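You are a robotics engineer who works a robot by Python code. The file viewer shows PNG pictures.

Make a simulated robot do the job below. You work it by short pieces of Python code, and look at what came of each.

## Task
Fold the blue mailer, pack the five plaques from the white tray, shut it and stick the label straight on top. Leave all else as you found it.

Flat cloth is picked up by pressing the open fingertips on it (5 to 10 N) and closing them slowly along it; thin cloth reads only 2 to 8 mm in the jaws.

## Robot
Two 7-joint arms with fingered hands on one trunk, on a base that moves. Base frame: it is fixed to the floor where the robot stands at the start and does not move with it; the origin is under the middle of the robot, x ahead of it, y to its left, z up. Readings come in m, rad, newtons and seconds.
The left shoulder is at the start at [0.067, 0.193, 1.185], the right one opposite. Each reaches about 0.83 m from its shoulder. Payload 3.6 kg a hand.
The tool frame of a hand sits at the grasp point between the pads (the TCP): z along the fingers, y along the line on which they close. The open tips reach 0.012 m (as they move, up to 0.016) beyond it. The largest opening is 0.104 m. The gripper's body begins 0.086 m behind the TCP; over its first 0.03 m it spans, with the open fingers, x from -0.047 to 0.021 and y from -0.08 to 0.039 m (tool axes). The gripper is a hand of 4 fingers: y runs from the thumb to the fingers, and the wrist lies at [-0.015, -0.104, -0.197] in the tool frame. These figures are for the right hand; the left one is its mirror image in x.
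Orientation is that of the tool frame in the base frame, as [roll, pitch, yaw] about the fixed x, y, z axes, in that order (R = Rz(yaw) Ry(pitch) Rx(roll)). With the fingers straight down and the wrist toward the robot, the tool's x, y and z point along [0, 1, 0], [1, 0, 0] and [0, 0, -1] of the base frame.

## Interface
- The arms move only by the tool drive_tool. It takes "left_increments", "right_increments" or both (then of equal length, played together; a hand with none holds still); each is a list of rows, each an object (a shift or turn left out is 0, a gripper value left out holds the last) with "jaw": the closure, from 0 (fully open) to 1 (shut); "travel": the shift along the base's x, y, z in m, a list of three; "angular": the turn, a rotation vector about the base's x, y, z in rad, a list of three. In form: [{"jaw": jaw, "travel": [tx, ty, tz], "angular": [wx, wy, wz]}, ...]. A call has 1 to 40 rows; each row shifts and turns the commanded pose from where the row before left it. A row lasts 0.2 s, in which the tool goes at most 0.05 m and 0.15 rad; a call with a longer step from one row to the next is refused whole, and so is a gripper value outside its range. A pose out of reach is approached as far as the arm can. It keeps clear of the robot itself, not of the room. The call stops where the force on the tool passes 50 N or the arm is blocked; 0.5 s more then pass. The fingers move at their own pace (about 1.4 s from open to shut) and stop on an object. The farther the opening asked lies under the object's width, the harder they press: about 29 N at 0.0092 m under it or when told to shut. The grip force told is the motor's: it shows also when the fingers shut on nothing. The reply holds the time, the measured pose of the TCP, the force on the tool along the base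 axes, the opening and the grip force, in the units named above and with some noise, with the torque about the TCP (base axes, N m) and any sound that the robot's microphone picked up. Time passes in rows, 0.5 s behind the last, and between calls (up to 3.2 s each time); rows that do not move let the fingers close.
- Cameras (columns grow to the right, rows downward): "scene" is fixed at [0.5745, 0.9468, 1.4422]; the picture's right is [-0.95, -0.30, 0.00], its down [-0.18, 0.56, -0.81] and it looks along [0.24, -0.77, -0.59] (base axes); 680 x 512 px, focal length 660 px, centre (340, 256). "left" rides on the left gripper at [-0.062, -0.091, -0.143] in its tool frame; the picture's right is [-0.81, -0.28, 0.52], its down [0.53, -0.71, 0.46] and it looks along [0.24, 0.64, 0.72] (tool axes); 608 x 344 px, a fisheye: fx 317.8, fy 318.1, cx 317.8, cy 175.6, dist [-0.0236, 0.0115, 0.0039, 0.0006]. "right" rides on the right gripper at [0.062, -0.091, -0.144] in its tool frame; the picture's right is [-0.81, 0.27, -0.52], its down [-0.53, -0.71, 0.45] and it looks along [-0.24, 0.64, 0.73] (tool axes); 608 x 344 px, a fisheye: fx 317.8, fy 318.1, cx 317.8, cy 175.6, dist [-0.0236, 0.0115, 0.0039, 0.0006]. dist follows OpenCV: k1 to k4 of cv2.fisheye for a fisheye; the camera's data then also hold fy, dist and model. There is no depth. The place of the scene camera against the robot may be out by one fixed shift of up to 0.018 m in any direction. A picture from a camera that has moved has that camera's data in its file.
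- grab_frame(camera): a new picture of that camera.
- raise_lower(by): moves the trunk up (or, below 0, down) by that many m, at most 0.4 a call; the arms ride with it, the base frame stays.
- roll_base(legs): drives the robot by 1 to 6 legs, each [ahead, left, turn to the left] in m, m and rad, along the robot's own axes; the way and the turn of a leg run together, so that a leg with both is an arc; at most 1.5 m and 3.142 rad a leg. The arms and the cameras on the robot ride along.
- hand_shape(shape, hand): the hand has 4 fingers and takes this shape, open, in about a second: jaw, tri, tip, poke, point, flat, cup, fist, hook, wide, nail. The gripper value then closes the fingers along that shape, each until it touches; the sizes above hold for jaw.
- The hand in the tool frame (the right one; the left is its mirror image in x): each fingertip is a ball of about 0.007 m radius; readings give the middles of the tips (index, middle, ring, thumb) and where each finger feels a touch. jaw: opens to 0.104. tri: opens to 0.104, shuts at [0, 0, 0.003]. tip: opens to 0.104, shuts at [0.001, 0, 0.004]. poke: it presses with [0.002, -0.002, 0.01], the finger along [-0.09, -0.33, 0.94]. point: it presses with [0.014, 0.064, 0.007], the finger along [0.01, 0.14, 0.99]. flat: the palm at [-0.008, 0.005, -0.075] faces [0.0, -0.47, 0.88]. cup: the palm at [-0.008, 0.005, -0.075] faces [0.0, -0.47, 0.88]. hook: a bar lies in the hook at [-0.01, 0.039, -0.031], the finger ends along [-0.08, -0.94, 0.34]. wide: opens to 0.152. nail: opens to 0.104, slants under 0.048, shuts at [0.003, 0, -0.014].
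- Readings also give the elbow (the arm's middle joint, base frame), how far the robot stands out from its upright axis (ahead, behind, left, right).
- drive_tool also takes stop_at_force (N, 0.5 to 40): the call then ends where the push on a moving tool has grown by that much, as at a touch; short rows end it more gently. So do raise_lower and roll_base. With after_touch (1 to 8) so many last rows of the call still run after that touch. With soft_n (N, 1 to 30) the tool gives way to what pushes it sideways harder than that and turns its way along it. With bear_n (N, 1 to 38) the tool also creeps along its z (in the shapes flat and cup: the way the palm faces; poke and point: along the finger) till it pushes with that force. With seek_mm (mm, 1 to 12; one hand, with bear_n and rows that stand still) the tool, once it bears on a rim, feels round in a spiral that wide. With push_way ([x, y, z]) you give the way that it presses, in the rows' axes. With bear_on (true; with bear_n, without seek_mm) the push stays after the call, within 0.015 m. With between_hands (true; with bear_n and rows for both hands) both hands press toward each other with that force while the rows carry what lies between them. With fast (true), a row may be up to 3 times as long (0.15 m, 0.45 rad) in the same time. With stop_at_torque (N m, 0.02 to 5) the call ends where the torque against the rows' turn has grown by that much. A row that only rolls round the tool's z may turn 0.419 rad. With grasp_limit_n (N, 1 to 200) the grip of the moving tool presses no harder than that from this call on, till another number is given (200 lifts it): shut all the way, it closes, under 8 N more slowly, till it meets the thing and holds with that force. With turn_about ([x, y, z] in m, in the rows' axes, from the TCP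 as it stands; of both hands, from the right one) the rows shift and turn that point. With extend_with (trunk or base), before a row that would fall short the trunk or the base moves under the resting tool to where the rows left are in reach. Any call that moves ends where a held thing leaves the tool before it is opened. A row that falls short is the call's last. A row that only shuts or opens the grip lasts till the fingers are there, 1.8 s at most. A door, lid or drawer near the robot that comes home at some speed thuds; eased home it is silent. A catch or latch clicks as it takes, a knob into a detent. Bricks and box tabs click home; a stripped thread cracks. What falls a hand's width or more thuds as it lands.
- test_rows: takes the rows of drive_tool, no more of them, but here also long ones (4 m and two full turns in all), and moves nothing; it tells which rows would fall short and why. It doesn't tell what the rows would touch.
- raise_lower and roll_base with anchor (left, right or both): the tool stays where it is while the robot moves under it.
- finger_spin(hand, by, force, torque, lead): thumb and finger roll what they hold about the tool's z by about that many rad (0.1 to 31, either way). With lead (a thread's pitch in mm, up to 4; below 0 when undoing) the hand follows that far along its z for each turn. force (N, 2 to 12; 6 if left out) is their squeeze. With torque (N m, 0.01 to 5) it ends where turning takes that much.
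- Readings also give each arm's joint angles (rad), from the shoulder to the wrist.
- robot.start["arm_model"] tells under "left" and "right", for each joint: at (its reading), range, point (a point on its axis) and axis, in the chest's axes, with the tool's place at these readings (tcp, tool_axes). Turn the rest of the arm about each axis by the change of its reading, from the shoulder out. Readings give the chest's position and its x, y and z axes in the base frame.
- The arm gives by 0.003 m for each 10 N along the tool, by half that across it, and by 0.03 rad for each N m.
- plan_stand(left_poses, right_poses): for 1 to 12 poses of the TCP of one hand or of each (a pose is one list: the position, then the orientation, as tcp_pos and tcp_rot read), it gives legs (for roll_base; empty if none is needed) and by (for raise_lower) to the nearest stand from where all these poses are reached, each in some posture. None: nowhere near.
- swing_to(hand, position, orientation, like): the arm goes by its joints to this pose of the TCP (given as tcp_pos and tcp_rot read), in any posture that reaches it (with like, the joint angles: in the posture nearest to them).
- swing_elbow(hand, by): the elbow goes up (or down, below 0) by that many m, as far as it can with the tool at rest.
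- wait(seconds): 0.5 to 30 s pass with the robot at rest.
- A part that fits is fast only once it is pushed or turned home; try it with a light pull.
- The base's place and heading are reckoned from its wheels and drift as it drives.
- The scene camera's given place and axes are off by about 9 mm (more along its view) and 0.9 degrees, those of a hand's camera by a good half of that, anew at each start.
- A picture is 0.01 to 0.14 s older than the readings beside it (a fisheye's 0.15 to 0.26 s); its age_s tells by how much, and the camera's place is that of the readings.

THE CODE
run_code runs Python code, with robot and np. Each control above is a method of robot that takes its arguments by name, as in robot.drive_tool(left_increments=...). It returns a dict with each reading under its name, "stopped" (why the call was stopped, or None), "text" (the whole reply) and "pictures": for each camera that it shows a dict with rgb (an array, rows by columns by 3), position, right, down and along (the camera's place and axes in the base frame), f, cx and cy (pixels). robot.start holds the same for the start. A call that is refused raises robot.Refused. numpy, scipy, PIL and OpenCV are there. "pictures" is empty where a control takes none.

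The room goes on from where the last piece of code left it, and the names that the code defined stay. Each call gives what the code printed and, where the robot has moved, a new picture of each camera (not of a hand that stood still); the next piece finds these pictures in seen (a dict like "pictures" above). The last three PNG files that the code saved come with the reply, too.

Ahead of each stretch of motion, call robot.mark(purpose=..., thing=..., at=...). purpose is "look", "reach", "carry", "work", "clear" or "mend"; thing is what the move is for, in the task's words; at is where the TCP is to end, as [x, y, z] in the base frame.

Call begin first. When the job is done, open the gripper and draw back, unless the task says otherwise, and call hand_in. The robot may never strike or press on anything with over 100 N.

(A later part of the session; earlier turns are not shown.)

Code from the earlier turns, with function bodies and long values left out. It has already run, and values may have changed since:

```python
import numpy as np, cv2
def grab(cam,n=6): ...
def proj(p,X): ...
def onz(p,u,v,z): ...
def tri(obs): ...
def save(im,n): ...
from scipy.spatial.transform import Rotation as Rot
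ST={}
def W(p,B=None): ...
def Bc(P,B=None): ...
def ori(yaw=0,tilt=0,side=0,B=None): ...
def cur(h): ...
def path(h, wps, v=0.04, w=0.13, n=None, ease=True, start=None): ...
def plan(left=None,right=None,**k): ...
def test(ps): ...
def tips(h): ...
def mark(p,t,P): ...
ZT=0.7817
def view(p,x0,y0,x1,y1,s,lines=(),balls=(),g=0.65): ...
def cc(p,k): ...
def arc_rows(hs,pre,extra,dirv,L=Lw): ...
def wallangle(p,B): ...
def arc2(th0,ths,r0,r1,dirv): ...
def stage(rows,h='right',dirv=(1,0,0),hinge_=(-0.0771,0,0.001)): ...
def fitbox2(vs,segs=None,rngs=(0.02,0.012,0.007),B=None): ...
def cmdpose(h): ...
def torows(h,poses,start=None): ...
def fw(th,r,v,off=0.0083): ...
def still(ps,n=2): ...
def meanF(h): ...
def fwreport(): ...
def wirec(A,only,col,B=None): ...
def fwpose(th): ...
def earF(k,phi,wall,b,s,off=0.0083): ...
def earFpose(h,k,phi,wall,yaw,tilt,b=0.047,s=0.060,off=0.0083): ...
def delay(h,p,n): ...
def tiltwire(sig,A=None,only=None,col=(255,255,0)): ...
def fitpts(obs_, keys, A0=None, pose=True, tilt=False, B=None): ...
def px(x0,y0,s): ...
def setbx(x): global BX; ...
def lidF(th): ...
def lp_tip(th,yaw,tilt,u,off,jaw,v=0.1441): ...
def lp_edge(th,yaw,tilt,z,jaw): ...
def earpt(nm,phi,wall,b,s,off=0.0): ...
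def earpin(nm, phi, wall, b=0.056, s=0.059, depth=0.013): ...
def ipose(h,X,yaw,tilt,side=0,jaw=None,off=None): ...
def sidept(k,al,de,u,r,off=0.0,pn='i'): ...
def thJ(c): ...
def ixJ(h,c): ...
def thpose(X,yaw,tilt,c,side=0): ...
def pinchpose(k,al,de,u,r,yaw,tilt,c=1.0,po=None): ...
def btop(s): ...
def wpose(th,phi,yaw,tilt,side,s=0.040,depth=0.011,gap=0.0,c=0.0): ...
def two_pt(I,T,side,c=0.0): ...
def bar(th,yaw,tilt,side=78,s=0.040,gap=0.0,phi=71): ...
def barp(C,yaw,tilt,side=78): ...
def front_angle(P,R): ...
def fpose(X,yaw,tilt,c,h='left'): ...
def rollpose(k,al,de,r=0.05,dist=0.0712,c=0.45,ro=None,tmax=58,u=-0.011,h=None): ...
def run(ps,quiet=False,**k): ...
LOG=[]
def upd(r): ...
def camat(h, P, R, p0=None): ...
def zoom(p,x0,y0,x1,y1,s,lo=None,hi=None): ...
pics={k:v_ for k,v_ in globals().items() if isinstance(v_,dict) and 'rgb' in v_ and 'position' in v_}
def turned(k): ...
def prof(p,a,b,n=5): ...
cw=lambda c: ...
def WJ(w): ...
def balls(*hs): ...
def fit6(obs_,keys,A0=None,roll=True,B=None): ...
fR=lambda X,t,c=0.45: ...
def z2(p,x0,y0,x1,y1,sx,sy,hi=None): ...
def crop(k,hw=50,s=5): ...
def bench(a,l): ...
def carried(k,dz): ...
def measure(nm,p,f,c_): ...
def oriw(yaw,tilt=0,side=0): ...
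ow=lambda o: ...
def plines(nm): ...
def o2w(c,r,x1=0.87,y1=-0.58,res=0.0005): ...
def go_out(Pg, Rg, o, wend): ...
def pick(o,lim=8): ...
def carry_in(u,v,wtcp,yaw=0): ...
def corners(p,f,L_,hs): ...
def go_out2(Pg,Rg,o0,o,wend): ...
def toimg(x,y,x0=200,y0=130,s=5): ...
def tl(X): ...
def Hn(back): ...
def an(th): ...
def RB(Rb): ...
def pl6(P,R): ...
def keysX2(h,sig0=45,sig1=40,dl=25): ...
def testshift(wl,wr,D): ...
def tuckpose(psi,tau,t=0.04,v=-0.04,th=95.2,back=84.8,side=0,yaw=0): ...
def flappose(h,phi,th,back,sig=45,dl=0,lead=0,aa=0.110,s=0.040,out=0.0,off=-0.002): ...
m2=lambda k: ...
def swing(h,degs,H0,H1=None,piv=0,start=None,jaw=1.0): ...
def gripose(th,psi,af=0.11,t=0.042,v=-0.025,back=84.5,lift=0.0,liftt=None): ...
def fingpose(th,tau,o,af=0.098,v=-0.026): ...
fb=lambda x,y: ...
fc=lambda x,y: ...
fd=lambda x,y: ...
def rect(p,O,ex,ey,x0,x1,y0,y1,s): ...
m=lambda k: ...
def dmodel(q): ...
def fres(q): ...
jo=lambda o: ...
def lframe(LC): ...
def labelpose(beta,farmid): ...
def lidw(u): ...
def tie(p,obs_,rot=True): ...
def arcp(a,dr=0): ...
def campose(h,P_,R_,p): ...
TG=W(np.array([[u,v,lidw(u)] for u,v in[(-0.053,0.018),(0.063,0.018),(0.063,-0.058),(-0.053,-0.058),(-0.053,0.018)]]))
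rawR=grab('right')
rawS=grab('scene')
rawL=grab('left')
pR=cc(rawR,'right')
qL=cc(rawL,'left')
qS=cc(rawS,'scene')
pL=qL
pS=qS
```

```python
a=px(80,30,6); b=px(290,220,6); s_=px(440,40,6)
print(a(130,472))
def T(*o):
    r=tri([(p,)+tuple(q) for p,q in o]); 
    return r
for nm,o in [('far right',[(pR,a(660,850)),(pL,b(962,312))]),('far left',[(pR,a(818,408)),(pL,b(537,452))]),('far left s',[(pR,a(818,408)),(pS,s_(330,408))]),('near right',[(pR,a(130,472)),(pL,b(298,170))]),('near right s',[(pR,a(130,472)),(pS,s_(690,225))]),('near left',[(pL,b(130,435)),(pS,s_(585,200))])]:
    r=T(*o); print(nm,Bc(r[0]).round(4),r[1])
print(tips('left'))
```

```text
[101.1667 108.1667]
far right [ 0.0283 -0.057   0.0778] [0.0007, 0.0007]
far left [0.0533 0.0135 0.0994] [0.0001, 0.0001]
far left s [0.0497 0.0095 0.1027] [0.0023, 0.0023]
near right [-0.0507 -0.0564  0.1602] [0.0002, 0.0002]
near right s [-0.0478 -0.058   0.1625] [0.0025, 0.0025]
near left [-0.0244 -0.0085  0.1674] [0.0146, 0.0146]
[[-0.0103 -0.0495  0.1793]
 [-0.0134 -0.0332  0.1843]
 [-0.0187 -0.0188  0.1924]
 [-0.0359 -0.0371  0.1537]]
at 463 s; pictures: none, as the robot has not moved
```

```python
print(len(LOG), type(LOG[-1]))
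for r in LOG[-14:]:
    if isinstance(r,dict):
        print(r.get('time_s'), r.get('stopped'), 'L',Bc(r['left_tcp_pos']).round(3), r['left_force'], r['left_gripper_width'], r['left_finger_force'], r.get('left_touch'), '| R',Bc(r['right_tcp_pos']).round(3), r['right_force'], r.get('right_touch'))
    else: print(str(r)[:900]); print('--')
```

```text
[0.19, -0.42, 0.09]
left_moment: [-0.02, -0.02, 0.03]
left_gripper_width: 0.0
left_finger_force: 2.7
left_shape: jaw
left_fingertips: [[-0.006, 0.0034, 0.0039], [0.0115, 0.003, 0.0023], [0.0272, 0.0014, 0.0007], [-0.0002, -0.0064, 0.0029]]
left_touch: [[-0.0034, -0.0012, 0.0029], [0.0065, -0.0002, 0.0009], -, [-0.0025, -0.0021, 0.0039]]
left_joint angles: [0.396, 0.192, -0.649, 2.22, -1.485, -1.255, 1.126]
left_elbow: [0.2024, -0.2851, 0.8763]
right_tcp_pos: [0.6538, -0.6053, 1.0328]
right_tcp_rot: [3.139, 0.005, 2.401]
right_force: [-0.3, 0.5, 0.0]
right_mean force: [-0.17, 0.1, 0.29]
right_moment: [0.02, 0.01, 0.01]
right_gripper_width: 0.0604
right_finger_force: 0.0
right_shape: wide
right_fingertips: [[0.0063, 0.0381, 0.0042], [-0.0115, 0.0372, 0.00
--
time_s: 448.2
left_tcp_pos: [0.6215, -0.4045, 0.9495]
left_tcp_rot: [2.102, -0.894, 0.994]
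left_force: [0.4, -0.1, 0.4]
left_moment: [0.0, -0.01, 0.01]
left_gripper_width: 0.0
left_finger_force: 2.1
left_shape: jaw
left_fingertips: [[-0.006, 0.0034, 0.0039], [0.0115, 0.003, 0.0023], [0.0272, 0.0014, 0.0007], [-0.0002, -0.0064, 0.0029]]
left_touch: [[-0.0029, -0.0005, 0.0032], -, -, [-0.0035, -0.0022, 0.0039]]
left_joint angles: [0.445, 1.077, -0.576, 2.19, -1.384, -0.335, 1.318]
left_elbow: [0.2462, -0.0694, 1.0227]
right_tcp_pos: [0.6538, -0.6054, 1.0328]
right_tcp_rot: [3.139, 0.005, 2.401]
right_force: [-0.8, 0.3, 0.4]
right_moment: [-0.01, -0.02, 0.01]
right_gripper_width: 0.0604
right_finger_force: 0.0
right_shape: wide
right_fingertips: [[0.0063, 0.0381, 0.0042], [-0.0115, 0.0372, 0.0041], [-0.0282, 0.0396, 0.0013], [0.0001, -0.038, 0.0027]]
right_joint angles: [1.543, 0.379, -0.69
--
time_s: 450.2
left_tcp_pos: [0.6141, -0.4069, 0.9131]
left_tcp_rot: [2.064, -0.851, 1.063]
left_force: [0.1, 0.2, -0.6]
left_moment: [0.01, 0.02, 0.01]
left_gripper_width: 0.0
left_finger_force: 2.3
left_shape: jaw
left_fingertips: [[-0.006, 0.0034, 0.0039], [0.0115, 0.003, 0.0023], [0.0272, 0.0014, 0.0007], [-0.0002, -0.0064, 0.0029]]
left_touch: [[-0.0027, -0.0005, 0.0028], -, -, [-0.0029, -0.0025, 0.0039]]
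left_joint angles: [0.408, 0.998, -0.634, 2.107, -1.623, -0.415, 1.497]
left_elbow: [0.2393, -0.0787, 1.0026]
right_tcp_pos: [0.6538, -0.6054, 1.0328]
right_tcp_rot: [3.139, 0.005, 2.401]
right_force: [-0.1, -0.2, -1.6]
right_moment: [0.0, -0.02, 0.0]
right_gripper_width: 0.0604
right_finger_force: 0.0
right_shape: wide
right_fingertips: [[0.0063, 0.0381, 0.0042], [-0.0115, 0.0372, 0.0041], [-0.0282, 0.0396, 0.0013], [0.0001, -0.038, 0.0027]]
right_joint angles: [1.543, 0.379, -0.69
--
time_s: 452.4
left_tcp_pos: [0.6051, -0.4038, 0.8887]
left_tcp_rot: [2.074, -0.842, 1.045]
left_force: [-0.9, 0.9, 0.9]
left_moment: [0.02, -0.03, -0.06]
left_gripper_width: 0.0
left_finger_force: 2.4
left_shape: jaw
left_fingertips: [[-0.0054, 0.0038, 0.0039], [0.0115, 0.003, 0.0023], [0.0272, 0.0014, 0.0007], [0.0004, -0.0058, 0.003]]
left_touch: [[-0.0028, -0.0007, 0.0047], [0.0062, 0.0013, 0.0011], -, [-0.0012, -0.0011, 0.003]]
left_joint angles: [0.401, 1.0, -0.693, 2.053, -1.766, -0.468, 1.625]
left_elbow: [0.2365, -0.0796, 0.9998]
right_tcp_pos: [0.6537, -0.6054, 1.0328]
right_tcp_rot: [3.139, 0.005, 2.401]
right_force: [0.1, -0.6, -0.1]
right_moment: [-0.02, -0.02, 0.02]
right_gripper_width: 0.0604
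right_finger_force: 0.0
right_shape: wide
right_fingertips: [[0.0063, 0.0381, 0.0042], [-0.0115, 0.0372, 0.0041], [-0.0282, 0.0396, 0.0013], [0.0001, -0.038, 0.0027]]
right_joint angle
--
time_s: 454.5
left_tcp_pos: [0.605, -0.4043, 0.8889]
left_tcp_rot: [2.076, -0.841, 1.042]
left_force: [-0.2, 0.1, 0.6]
left_moment: [0.02, 0.0, 0.01]
left_gripper_width: 0.0
left_finger_force: 2.5
left_shape: jaw
left_fingertips: [[-0.0054, 0.0038, 0.0039], [0.0115, 0.003, 0.0023], [0.0272, 0.0014, 0.0007], [0.0004, -0.0058, 0.003]]
left_touch: [[-0.0027, -0.0016, 0.0038], [0.0061, 0.0004, 0.0008], -, [-0.0023, -0.0005, 0.0034]]
left_joint angles: [0.405, 0.998, -0.696, 2.049, -1.77, -0.468, 1.628]
left_elbow: [0.2368, -0.083, 0.9987]
right_tcp_pos: [0.6781, -0.3927, 0.8821]
right_tcp_rot: [-3.092, 0.005, 2.118]
right_force: [0.7, 0.2, 0.1]
right_moment: [-0.01, 0.04, 0.01]
right_gripper_width: 0.0073
right_finger_force: 5.3
right_shape: wide
right_fingertips: [[0.0057, 0.007, 0.0044], [-0.0115, 0.01, 0.004], [-0.0282, 0.0101, -0.0001], [0.0, -0.01, 0.0024]]
right_joint angles: [1.599, -
--
time_s: 455.9
left_tcp_pos: [0.6049, -0.4044, 0.8889]
left_tcp_rot: [2.076, -0.843, 1.044]
left_force: [0.3, 0.0, 1.5]
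left_moment: [0.0, 0.02, 0.02]
left_gripper_width: 0.0
left_finger_force: 2.8
left_shape: jaw
left_fingertips: [[-0.0054, 0.0038, 0.0039], [0.0115, 0.003, 0.0023], [0.0272, 0.0014, 0.0007], [0.0001, -0.007, 0.0035]]
left_touch: [[-0.0026, -0.0011, 0.0039], [0.0056, 0.0006, 0.0009], -, [-0.0019, -0.0012, 0.0028]]
left_joint angles: [0.405, 0.998, -0.695, 2.049, -1.768, -0.466, 1.627]
left_elbow: [0.2368, -0.083, 0.9987]
right_tcp_pos: [0.6806, -0.392, 0.8726]
right_tcp_rot: [-3.091, 0.001, 2.119]
right_force: [0.3, 0.6, 2.4]
right_moment: [0.04, 0.03, 0.01]
right_gripper_width: 0.0041
right_finger_force: 0.0
right_shape: wide
right_fingertips: [[0.006, 0.0093, 0.0036], [-0.0103, 0.009, 0.0036], [-0.0282, 0.0101, -0.0001], [-0.0002, -0.0101, 0.0029]]
right_touch: [[0.0082,
--
time_s: 457.8
left_tcp_pos: [0.5448, -0.3895, 0.9126]
left_tcp_rot: [2.076, -0.843, 1.044]
left_force: [0.4, -0.5, -0.8]
left_moment: [-0.01, 0.03, 0.01]
left_gripper_width: 0.0254
left_finger_force: 0.1
left_shape: jaw
left_fingertips: [[-0.0062, 0.0174, 0.0047], [0.0111, 0.0165, 0.0048], [0.028, 0.0168, 0.0009], [-0.0009, -0.0218, 0.0019]]
left_touch: [-, -, -, [-0.0045, -0.0149, 0.0023]]
left_joint angles: [0.182, 1.169, -0.635, 2.258, -1.707, -0.613, 1.538]
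left_elbow: [0.2114, -0.0484, 1.0463]
right_tcp_pos: [0.678, -0.3909, 0.8739]
right_tcp_rot: [-3.093, 0.0, 2.122]
right_force: [-0.6, 0.4, 2.8]
right_moment: [0.05, 0.02, 0.06]
right_gripper_width: 0.004
right_finger_force: 0.1
right_shape: wide
right_fingertips: [[0.0062, 0.0077, 0.0037], [-0.0103, 0.009, 0.0036], [-0.0282, 0.0101, -0.0001], [-0.0002, -0.0101, 0.0029]]
right_touch: [[0.0094, 0.0091, 0.0123], -, -, -]
right_joint 
--
time_s: 460.4
left_tcp_pos: [0.5454, -0.3903, 0.9135]
left_tcp_rot: [2.076, -0.843, 1.044]
left_force: [0.2, -0.1, 0.0]
left_moment: [0.01, 0.02, -0.01]
left_gripper_width: 0.0203
left_finger_force: 0.1
left_shape: jaw
left_fingertips: [[-0.0062, 0.0174, 0.0047], [0.0111, 0.0165, 0.0048], [0.028, 0.0168, 0.0009], [-0.0009, -0.0189, 0.0032]]
left_touch: [-, -, -, [-0.0039, -0.0121, 0.0032]]
left_joint angles: [0.183, 1.169, -0.632, 2.26, -1.703, -0.613, 1.534]
left_elbow: [0.2145, -0.0511, 1.0476]
right_tcp_pos: [0.6342, -0.5253, 0.9746]
right_tcp_rot: [-3.136, 0.001, 2.284]
right_force: [0.5, 0.4, 0.3]
right_moment: [0.0, 0.0, 0.01]
right_gripper_width: 0.0043
right_finger_force: 0.0
right_shape: wide
right_fingertips: [[0.0065, 0.0106, 0.0036], [-0.0103, 0.009, 0.0036], [-0.0282, 0.0101, -0.0001], [-0.0002, -0.0101, 0.0029]]
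right_joint angles: [1.848, 0.445, -1.379, 1.756, 1.133, -1.13
--
time_s: 463.4
left_tcp_pos: [0.5676, -0.3956, 0.9526]
left_tcp_rot: [2.213, -0.34, 1.487]
left_force: [0.0, -0.1, -0.5]
left_moment: [0.0, -0.01, 0.05]
left_gripper_width: 0.0203
left_finger_force: 0.0
left_shape: jaw
left_fingertips: [[-0.0062, 0.0174, 0.0047], [0.0111, 0.0165, 0.0048], [0.028, 0.0168, 0.0009], [0.0007, -0.0203, 0.0038]]
left_touch: [-, -, -, [-0.0036, -0.0143, 0.0044]]
left_joint angles: [0.284, 0.747, -0.611, 2.478, -0.941, -1.011, 0.942]
left_elbow: [0.2014, -0.1296, 0.9472]
right_tcp_pos: [0.6345, -0.5253, 0.9747]
right_tcp_rot: [-3.133, -0.001, 2.285]
right_force: [-0.3, -0.5, 0.8]
right_moment: [-0.01, 0.0, -0.01]
right_gripper_width: 0.0043
right_finger_force: 0.2
right_shape: wide
right_fingertips: [[0.0065, 0.0106, 0.0036], [-0.0103, 0.009, 0.0036], [-0.0282, 0.0101, -0.0001], [-0.0002, -0.0101, 0.0029]]
right_joint angles: [1.85, 0.443, -1.379, 1.752, 1.136, -
--
at 463 s; pictures: none, as the robot has not moved
```

```python
FR=np.array([0.0283,-0.057,0.0778]); FL=np.array([0.0533,0.0135,0.0994]); NR=np.array([-0.0507,-0.0564,0.1602])
def lab(FR,FL,NR):
    e1=FR-NR; L1=np.linalg.norm(e1); e1/=L1; e2=FL-FR; L2=np.linalg.norm(e2); e2/=L2
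    Rl,_=Rot.align_vectors([e1,e2],[[1,0,0],[0,1,0]])
    print('len',round(L1,4),round(L2,4),'angle',np.degrees(np.arccos(e1@e2)).round(1),'e1',e1.round(3),'e2',e2.round(3))
    return (FR+FL)/2,Rl.as_matrix()
Rb0=RB(np.eye(3))
def curb(h):
    P,R=cur(h); return Bc(P),Rb0.T@R
def Ry(d): return Rot.from_rotvec([0,np.radians(d),0]).as_matrix()
def Rzz(d): return Rot.from_rotvec([0,0,np.radians(d)]).as_matrix()
def Rxx(d): return Rot.from_rotvec([np.radians(d),0,0]).as_matrix()
M,Rl=lab(FR,FL,NR)
Pb,Rh=curb('left')
D=Ry(42)@Rl.T
fm=np.array([0.061,-0.020,lidw(0.061)+0.010])
P1=fm+D@(Pb-M); R1=D@Rh
print('rot',np.degrees(Rot.from_matrix(D).as_rotvec()).round(1),'P1',P1.round(4),'\nR1 cols x,y,z\n',R1.T.round(2))
node_t=np.array(ST['left_touch'][3]); node=Pb+Rh@node_t
print('node in label',(Rl.T@(node-M)).round(4),'node after',(P1+R1@node_t).round(4))
n_t=node_t-np.array(ST['left_fingertips'][3]); n_t/=np.linalg.norm(n_t); print('n',n_t.round(2),(R1@n_t).round(2),'label normal in tool',(Rh.T@Rl[:,2]).round(2),'long',(Rh.T@Rl[:,0]).round(2))
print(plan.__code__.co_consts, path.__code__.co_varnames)
print(np.round(Rb0.T@ori(0,0,0),2), np.round(Rb0.T@ori(0,10,0),2), np.round(Rb0.T@ori(0,0,10),2),sep='\n')
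import re
for t in LOG[-60:]:
    m=re.search(r'time_s: ([\d.]+)',t); f=re.search(r'right_force: (\[.*?\])',t); p=re.search(r'right_tcp_pos: (\[.*?\])',t); fl=re.search(r'left_force: (\[.*?\])',t)
    if m and f and abs(eval(f.group(1))[2])>4: print(m.group(1),p.group(1),f.group(1),fl.group(1))
```

```text
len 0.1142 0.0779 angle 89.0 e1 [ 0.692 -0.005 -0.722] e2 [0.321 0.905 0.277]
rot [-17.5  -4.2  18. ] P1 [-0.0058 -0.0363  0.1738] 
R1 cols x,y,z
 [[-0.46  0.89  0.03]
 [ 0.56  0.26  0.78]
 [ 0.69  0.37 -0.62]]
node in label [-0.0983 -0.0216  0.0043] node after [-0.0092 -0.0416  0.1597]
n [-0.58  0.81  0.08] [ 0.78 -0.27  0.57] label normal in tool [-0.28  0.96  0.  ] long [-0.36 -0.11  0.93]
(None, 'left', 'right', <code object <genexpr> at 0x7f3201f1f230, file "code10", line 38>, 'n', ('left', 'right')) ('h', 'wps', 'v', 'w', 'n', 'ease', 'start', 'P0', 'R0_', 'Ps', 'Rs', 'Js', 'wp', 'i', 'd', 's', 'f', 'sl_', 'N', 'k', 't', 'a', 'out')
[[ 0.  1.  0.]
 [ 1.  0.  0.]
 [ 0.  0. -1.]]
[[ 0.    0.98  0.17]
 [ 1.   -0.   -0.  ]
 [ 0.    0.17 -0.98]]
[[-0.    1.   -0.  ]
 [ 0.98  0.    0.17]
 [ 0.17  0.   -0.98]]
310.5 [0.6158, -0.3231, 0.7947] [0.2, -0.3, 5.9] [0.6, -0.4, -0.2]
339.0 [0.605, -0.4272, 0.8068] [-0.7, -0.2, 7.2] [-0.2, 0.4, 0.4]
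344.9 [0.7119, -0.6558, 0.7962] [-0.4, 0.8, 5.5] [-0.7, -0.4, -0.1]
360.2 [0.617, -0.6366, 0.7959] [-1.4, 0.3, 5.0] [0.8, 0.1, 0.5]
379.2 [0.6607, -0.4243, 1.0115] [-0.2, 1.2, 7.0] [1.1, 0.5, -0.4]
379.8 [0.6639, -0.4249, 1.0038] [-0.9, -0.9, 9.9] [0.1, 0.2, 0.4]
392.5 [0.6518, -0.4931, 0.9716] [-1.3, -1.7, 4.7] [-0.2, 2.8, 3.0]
at 463 s; pictures: none, as the robot has not moved
```

```python
def slerp(Ra,Rb_,t): return Ra@Rot.from_rotvec(Rot.from_matrix(Ra.T@Rb_).as_rotvec()*t).as_matrix()
def wp(Pb_,Rb_,j=None): 
    return (W(Pb_),Rb0@Rb_) if j is None else (W(Pb_),Rb0@Rb_,j)
def atnode(nd,R): return np.array(nd)-R@node_t
Pm=Pb+(P1-Pb)*0.3+np.array([0,0,0.011]); Rm=slerp(Rh,R1,0.25)
R2=Ry(-12)@R1; P2=atnode([-0.031,-0.0416,lidw(-0.03)+0.032],R2)
R3=Rb0.T@ori(12,-10,0); P3=atnode([-0.029,-0.0416,lidw(-0.03)+0.013],R3)
print(P2,P3,R3.T.round(2))
ps=plan(left=[wp(Pm,Rm),wp(P1,R1),wp(P2,R2),wp(P3,R3)],v=0.03,w=0.13)
test(ps)
```

```text
[-0.0306 -0.0363  0.1232] [-0.0152 -0.035   0.0916] [[-0.21  0.98  0.  ]
 [ 0.96  0.2  -0.17]
 [-0.17 -0.04 -0.98]]
{'left': 17} every row is in reach
left fingertips at the last pose, as now bent (base frame): [[0.596, -0.399, 0.866], [0.596, -0.382, 0.866], [0.598, -0.365, 0.87], [0.56, -0.391, 0.872]]
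at 463 s; pictures: scene
```

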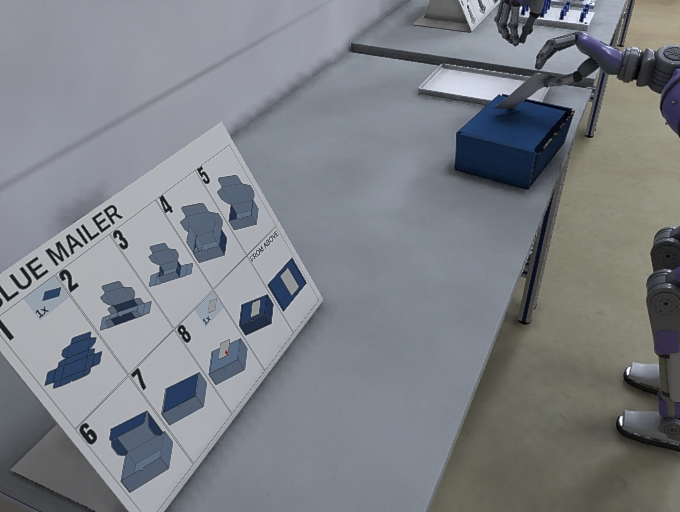

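```python
mark('mend','label',W(P1))
ps=plan(left=[wp(Pm,Rm),wp(P1,R1)],v=0.010,w=0.08)
r=run(ps)
robot.wait(seconds=0.5) if False else None
pR=cc(grab('right'),'right'); pL=cc(grab('left'),'left'); pS=cc(grab('scene'),'scene')
save(view(pS,440,40,620,180,6,lines=[TG],balls=balls('left')),'a.png')
save(view(pL,290,220,470,344,6,lines=[TG],balls=balls('left')),'b.png')
save(view(pR,80,30,260,190,6,lines=[TG],balls=balls('left')),'c.png')
```

```text
t 465.3 stopped: None
  left box [-0.0065 -0.0354  0.1745] F [-0.3 -0.6 -0.2] M [ 0.03 -0.01  0.  ] w 0.0228 gf 0.1
    tips [[0.0093, -0.0346, 0.1851], [0.001, -0.0195, 0.1848], [-0.0092, -0.0058, 0.188], [-0.0156, -0.0399, 0.1574]]
  * left_touch [None, None, None, [-0.004, -0.0137, 0.0034]]
  * left joints allow a turn about the tool's z of [0.873, -1.222]
at 466 s; pictures: scene, left, a.png, b.png, c.png
```

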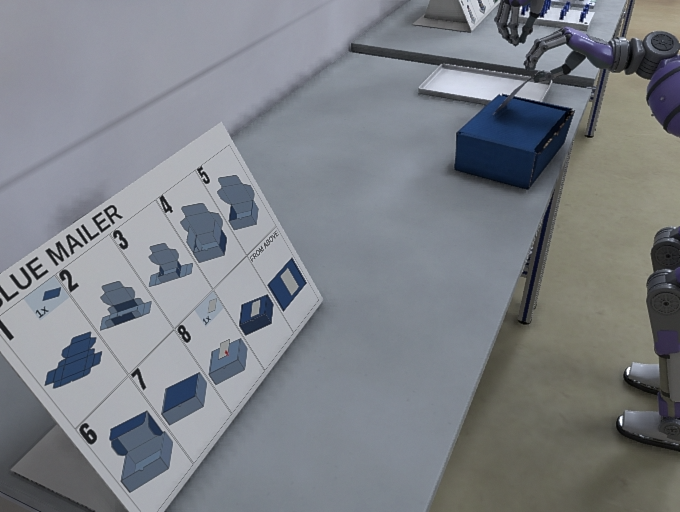

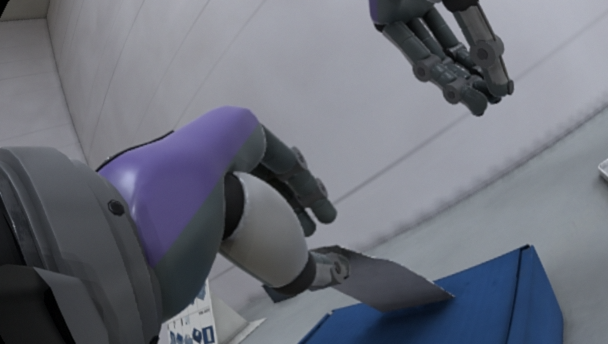

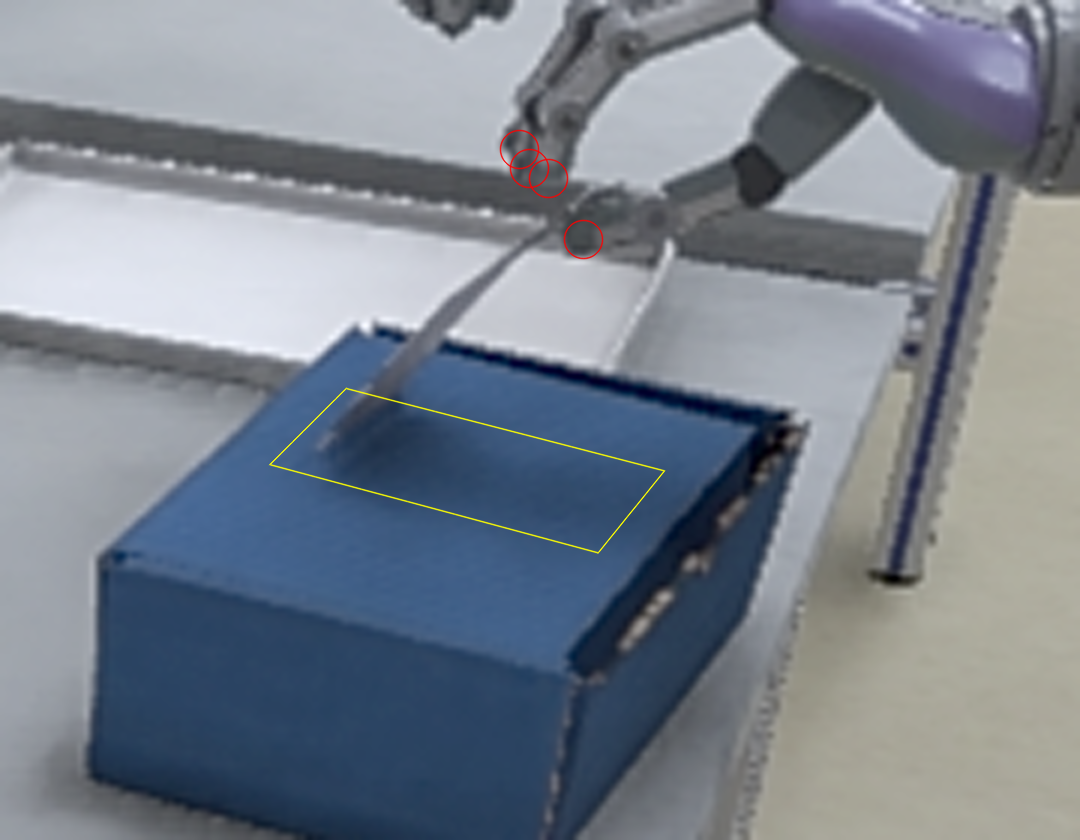

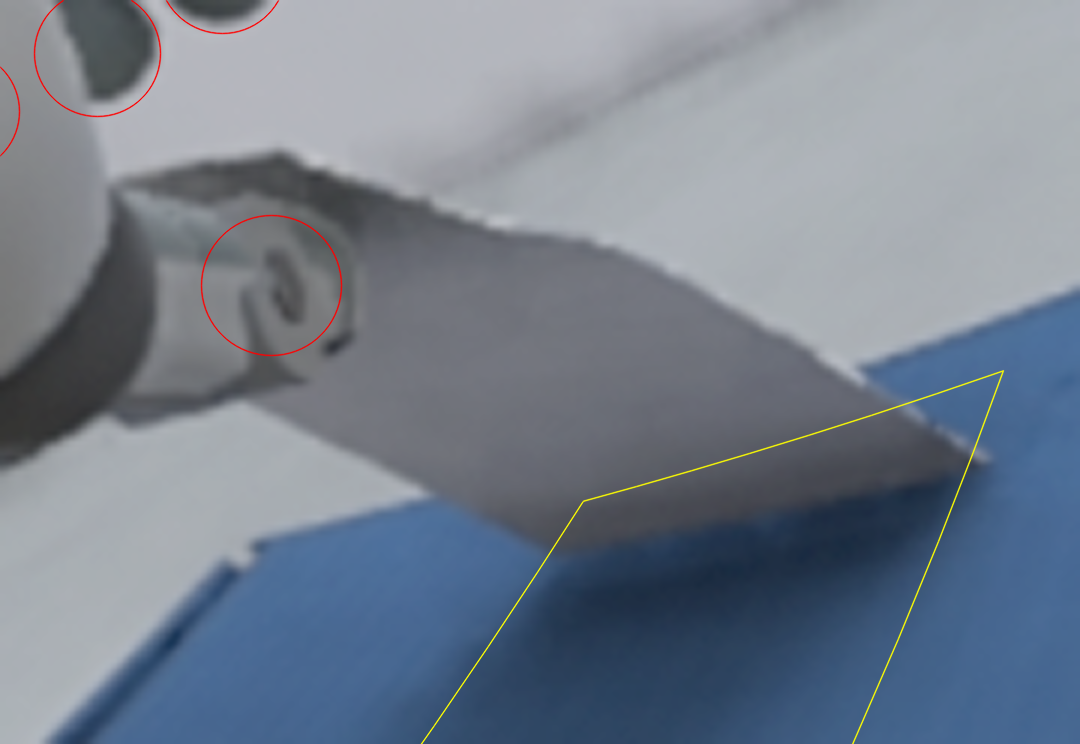

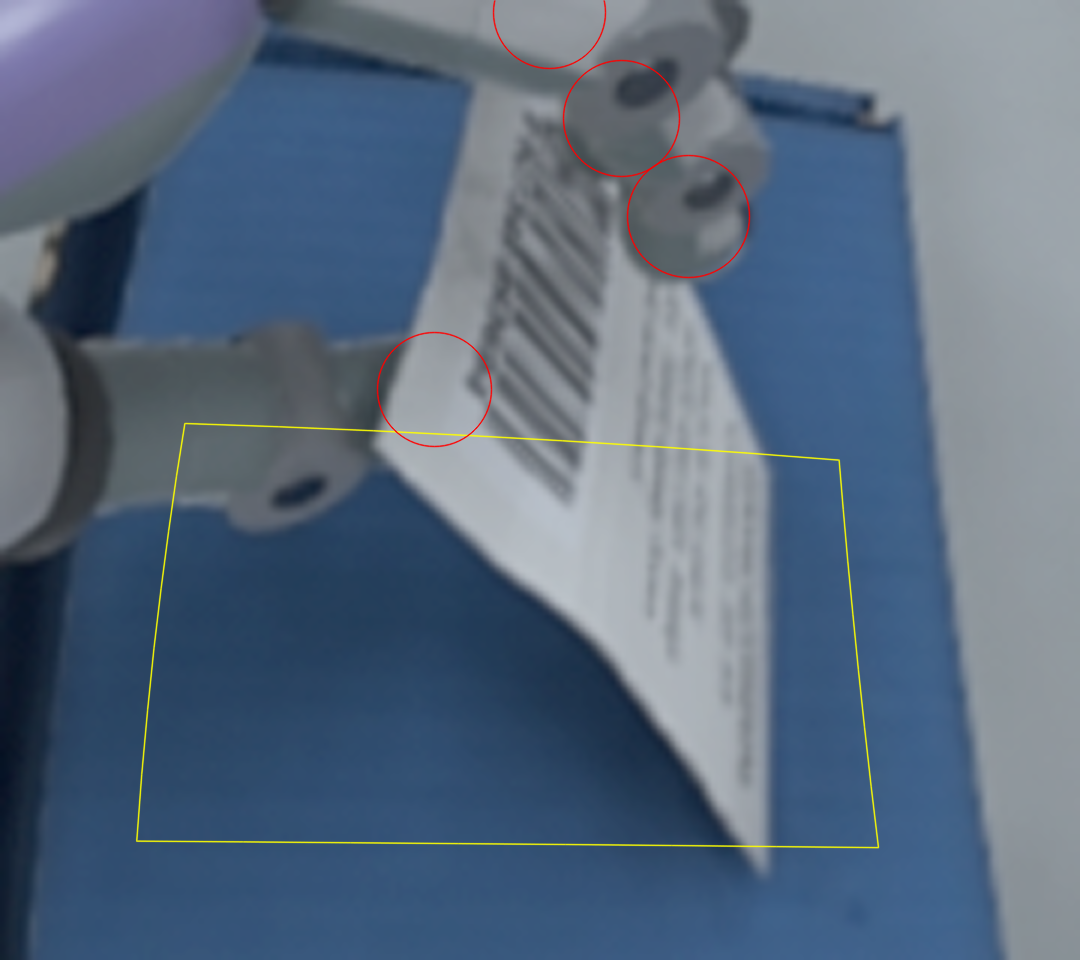

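```python
a=px(80,30,6); b=px(290,220,6); s_=px(440,40,6)
res={}
for nm,o in [('far right',[(pR,a(767,880)),(pL,b(992,461))]),('far left',[(pR,a(771,466)),(pL,b(556,556))]),('far left s',[(pR,a(771,466)),(pS,s_(318,448))]),('near right',[(pR,a(375,443)),(pL,b(283,152))])]:
    r=T(*o); res[nm]=Bc(r[0]); print(nm,Bc(r[0]).round(4),r[1])
lab(res['far right'],res['far left'],res['near right'])
print(lidw(0.045))
for q in [a(767,880),a(771,466)]: print('on lid',Bc(onz(pR,*q,ZT+lidw(0.045))).round(4))
for q in [a(903,120),a(1005,960),a(935,450)]: print('hinge edge',Bc(onz(pR,*q,ZT+0.081)).round(4))
for q in [a(150,190),a(28,940),a(70,600)]: print('front edge',Bc(onz(pR,*q,ZT+lidw(-0.07))).round(4))
save(view(pR,40,20,280,280,4,lines=[TG]),'a.png')
```

```text
far right [ 0.0443 -0.0622  0.0792] [0.001, 0.001]
far left [0.0504 0.0164 0.0797] [0.0004, 0.0004]
far left s [0.0489 0.0103 0.087 ] [0.0005, 0.0005]
near right [-0.0228 -0.059   0.1706] [0.0001, 0.0001]
len 0.1134 0.0788 angle 89.3 e1 [ 0.592 -0.028 -0.806] e2 [0.076 0.997 0.006]
0.08002820605529357
on lid [ 0.0444 -0.0637  0.08  ]
on lid [0.0505 0.0157 0.08  ]
hinge edge [0.082  0.1119 0.081 ]
hinge edge [ 0.0815 -0.077   0.081 ]
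hinge edge [0.0816 0.0227 0.081 ]
front edge [-0.0683  0.0718  0.075 ]
front edge [-0.0689 -0.0734  0.075 ]
front edge [-0.0681 -0.017   0.075 ]
at 466 s; pictures: a.png
```

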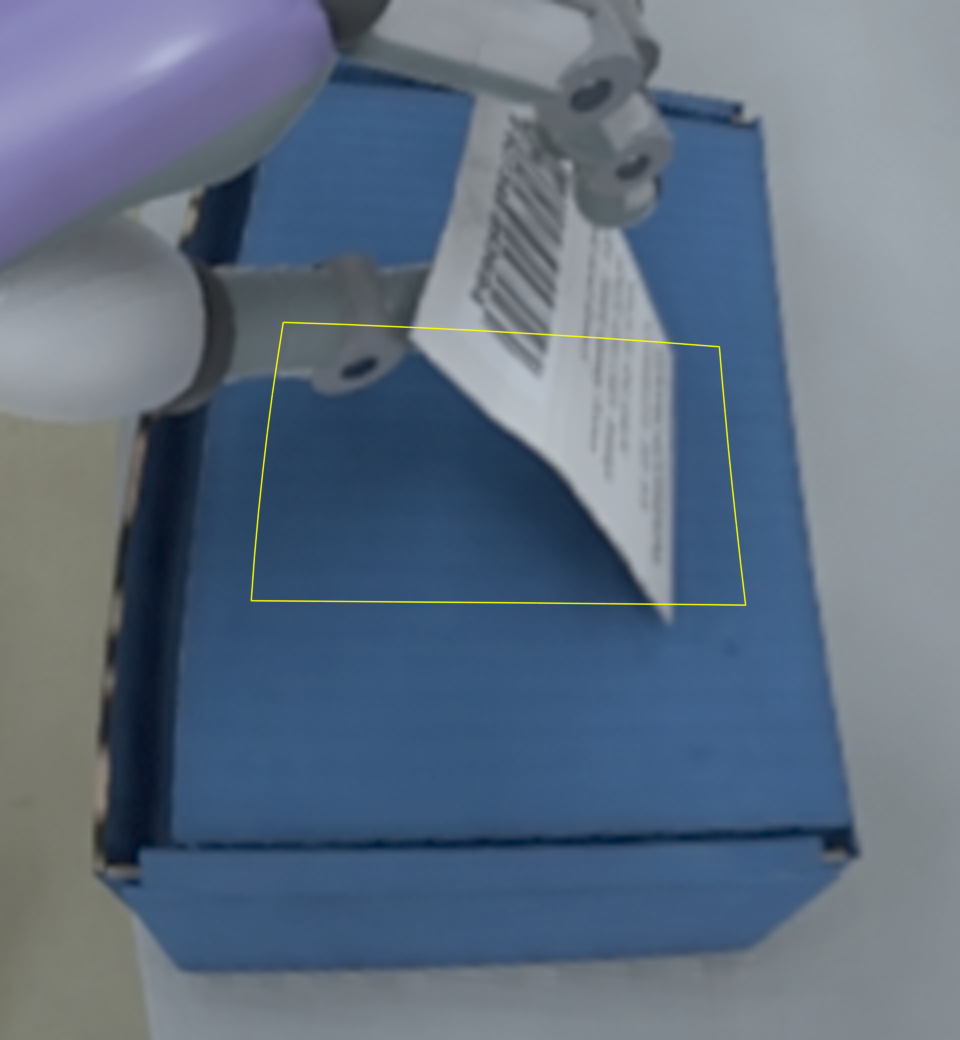

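```python
Pb,Rh=curb('left'); node_t=np.array(ST['left_touch'][3]); node=Pb+Rh@node_t; print(node)
Ra=Ry(-9)@Rzz(2.5)@Rh; na=node+np.array([0,-0.001,0.001])
Rb_=Ry(-15)@Rzz(4.4)@Rh; nb=node+np.array([0.0,-0.002,-0.009])
mark('mend','label',W(atnode(nb,Rb_)))
ps=plan(left=[wp(atnode(na,Ra),Ra),wp(atnode(nb,Rb_),Rb_)],v=0.006,w=0.06)
test(ps)
r=run(ps)
def look3():
    global pR,pL,pS
    pR=cc(grab('right'),'right'); pL=cc(grab('left'),'left'); pS=cc(grab('scene'),'scene')
    save(view(pS,440,40,620,180,6,lines=[TG],balls=balls('left')),'a.png')
    save(view(pL,290,200,470,344,6,lines=[TG],balls=balls('left')),'b.png')
    save(view(pR,80,30,260,190,6,lines=[TG],balls=balls('left')),'c.png')
look3()
```

```text
[-0.01   -0.0413  0.1615]
{'left': 6} every row is in reach
left fingertips at the last pose, as now bent (base frame): [[0.596, -0.397, 0.961], [0.591, -0.381, 0.959], [0.583, -0.366, 0.959], [0.58, -0.4, 0.928]]
t 467.5 stopped: None
  left box [-0.0101 -0.0378  0.165 ] F [-0.6  0.5 -0.3] M [-0.02  0.01  0.  ] w 0.0228 gf 0.1
    tips [[0.0023, -0.0359, 0.1793], [-0.0067, -0.0213, 0.1766], [-0.0184, -0.0085, 0.1768], [-0.0142, -0.0429, 0.1462]]
  * left_touch [None, None, None, [-0.0038, -0.0148, 0.0024]]
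  * left joints allow a turn about the tool's z of [1.745, -1.396]
at 468 s; pictures: scene, left, a.png, b.png, c.png
```

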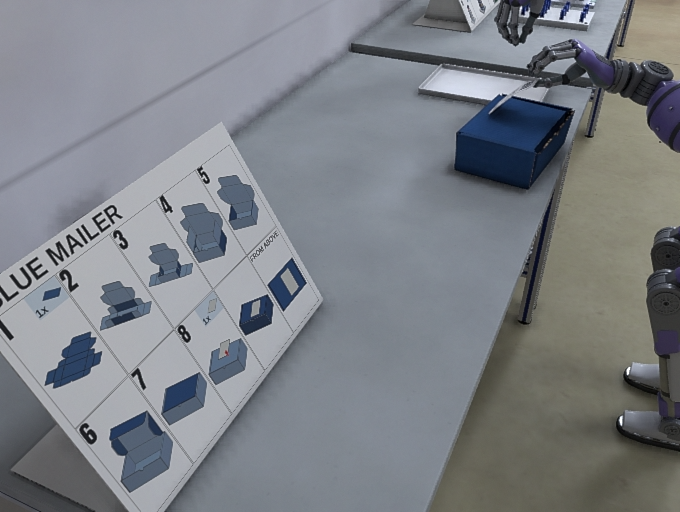

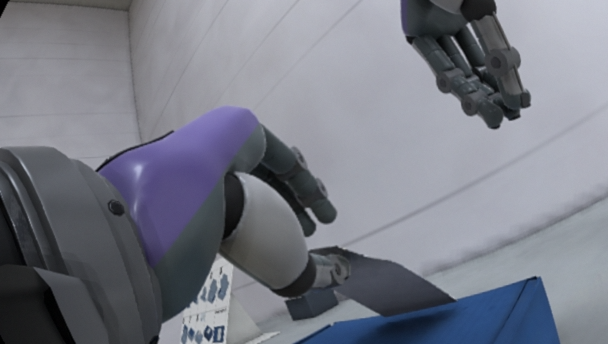

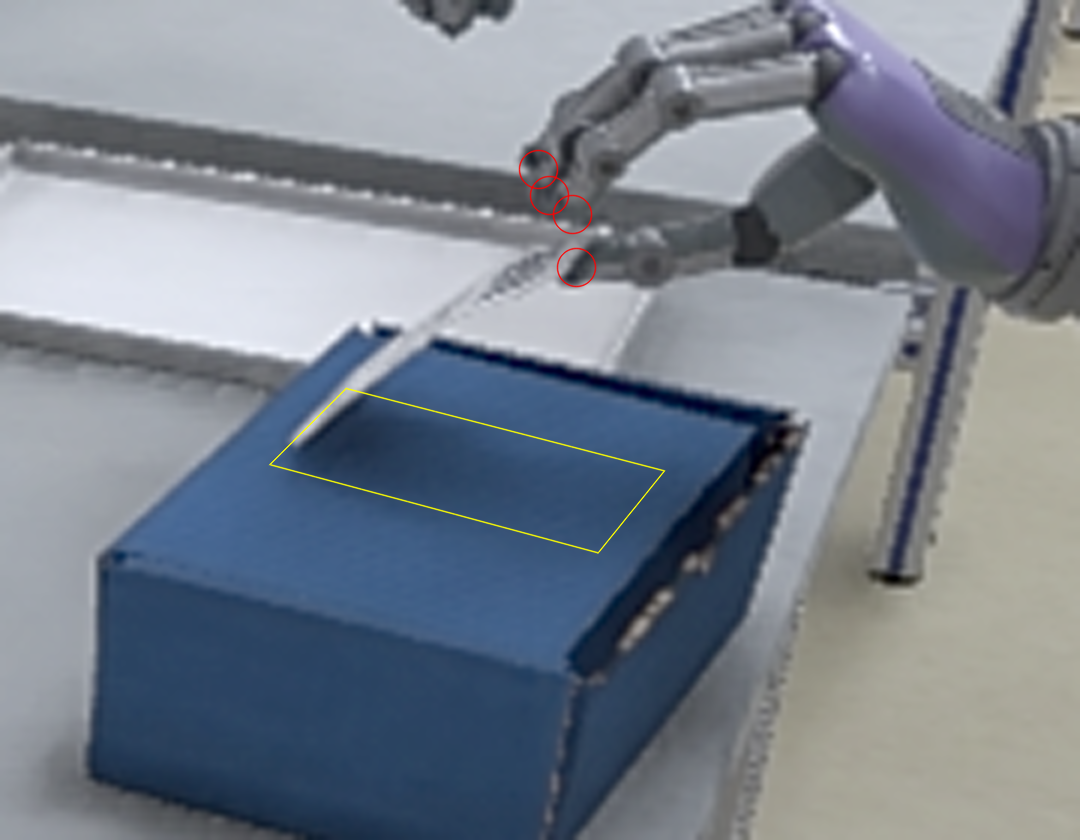

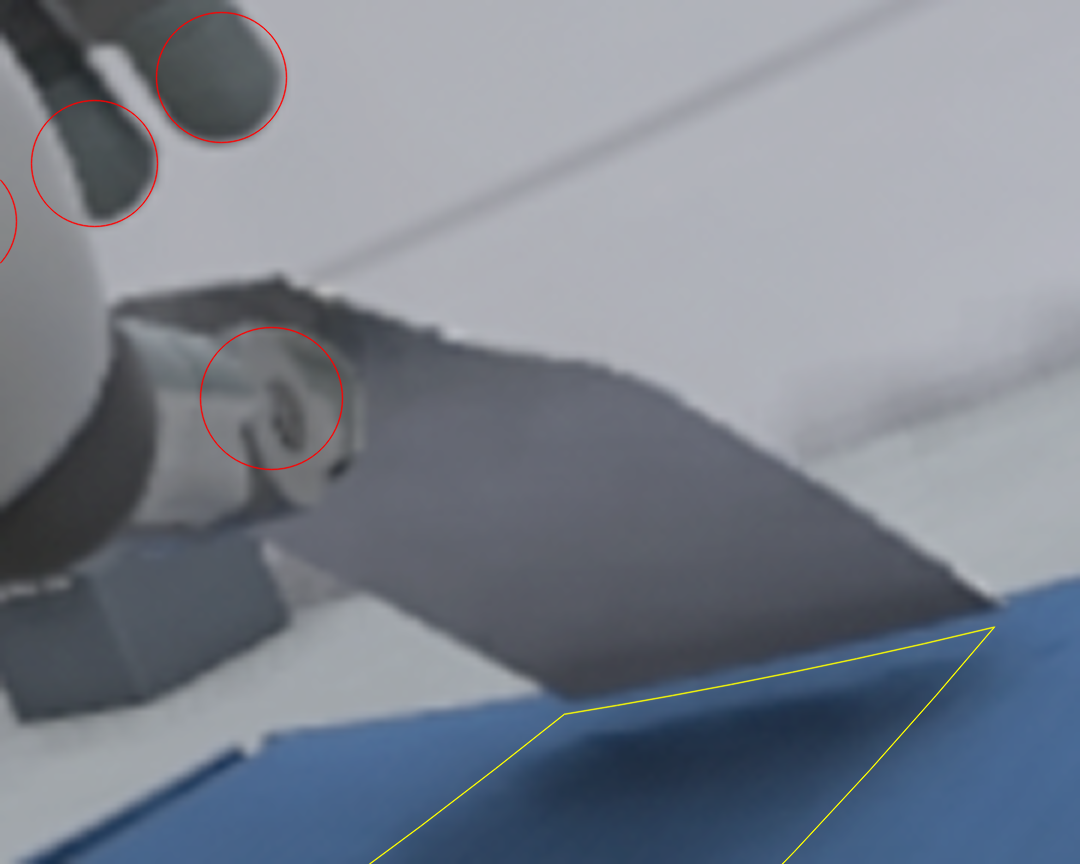

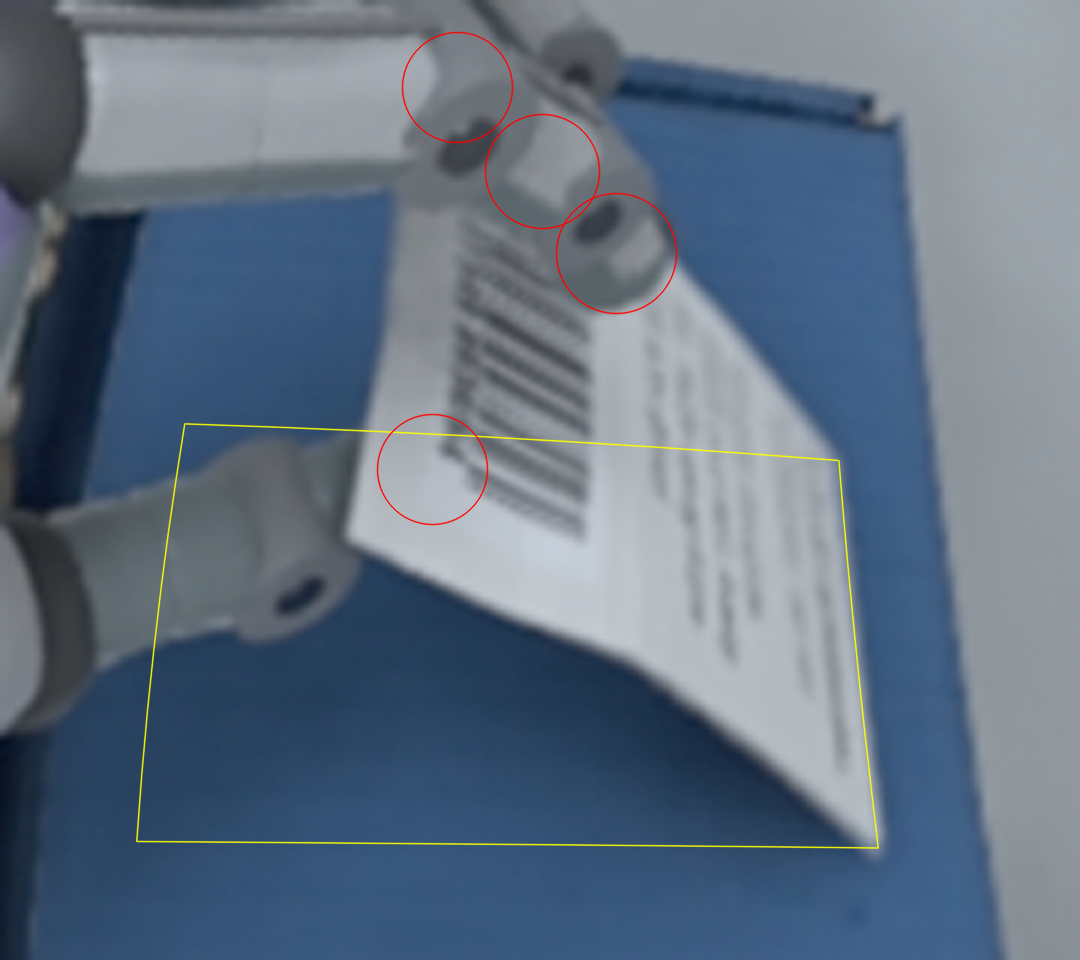

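```python
a=px(80,30,6); b=px(290,200,6)
for nm,o in [('far right',[(pR,a(878,860)),(pL,b(1005,606))]),('far left',[(pR,a(836,456)),(pL,b(570,703))]),('near right',[(pR,a(347,540)),(pL,b(277,275))])]:
    r=T(*o); res[nm]=Bc(r[0]); print(nm,Bc(r[0]).round(4),r[1])
lab(res['far right'],res['far left'],res['near right'])
Pb,Rh=curb('left'); node=Pb+Rh@node_t; print(node, ST['left_elbow'])
```

```text
far right [ 0.0616 -0.0616  0.0838] [0.0001, 0.0001]
far left [0.0621 0.0162 0.083 ] [0.0009, 0.0009]
near right [-0.0243 -0.062   0.1569] [0.0004, 0.0004]
len 0.1128 0.0778 angle 89.1 e1 [ 0.762  0.004 -0.648] e2 [ 0.007  1.    -0.01 ]
[-0.0097 -0.0439  0.1517] [0.1827, -0.2317, 0.8911]
at 468 s; pictures: none, as the robot has not moved
```

```python
nds=[(-0.0125,-0.0425,0.146),(-0.0245,-0.042,0.128),(-0.0315,-0.042,0.106)]
mark('carry','label',W(atnode(nds[-1],Rh)))
ps=plan(left=[wp(atnode(n_,Rh),Rh) for n_ in nds],v=0.008,w=0.06)
r=run(ps,stop_at_force=5)
look3()
```

```text
t 470.4 stopped: None
  left box [-0.0317 -0.0373  0.1191] F [ 0.3 -0.3 -0.1] M [ 0.05  0.04 -0.01] w 0.0213 gf 0.1
    tips [[-0.0193, -0.0353, 0.1334], [-0.0283, -0.0208, 0.1306], [-0.04, -0.0079, 0.1307], [-0.0358, -0.0422, 0.1006]]
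  * left_touch [None, None, None, [-0.0039, -0.0127, 0.0026]]
  * left joints allow a turn about the tool's z of [5.061, -1.047]
at 470 s; pictures: scene, left, a.png, b.png, c.png
```

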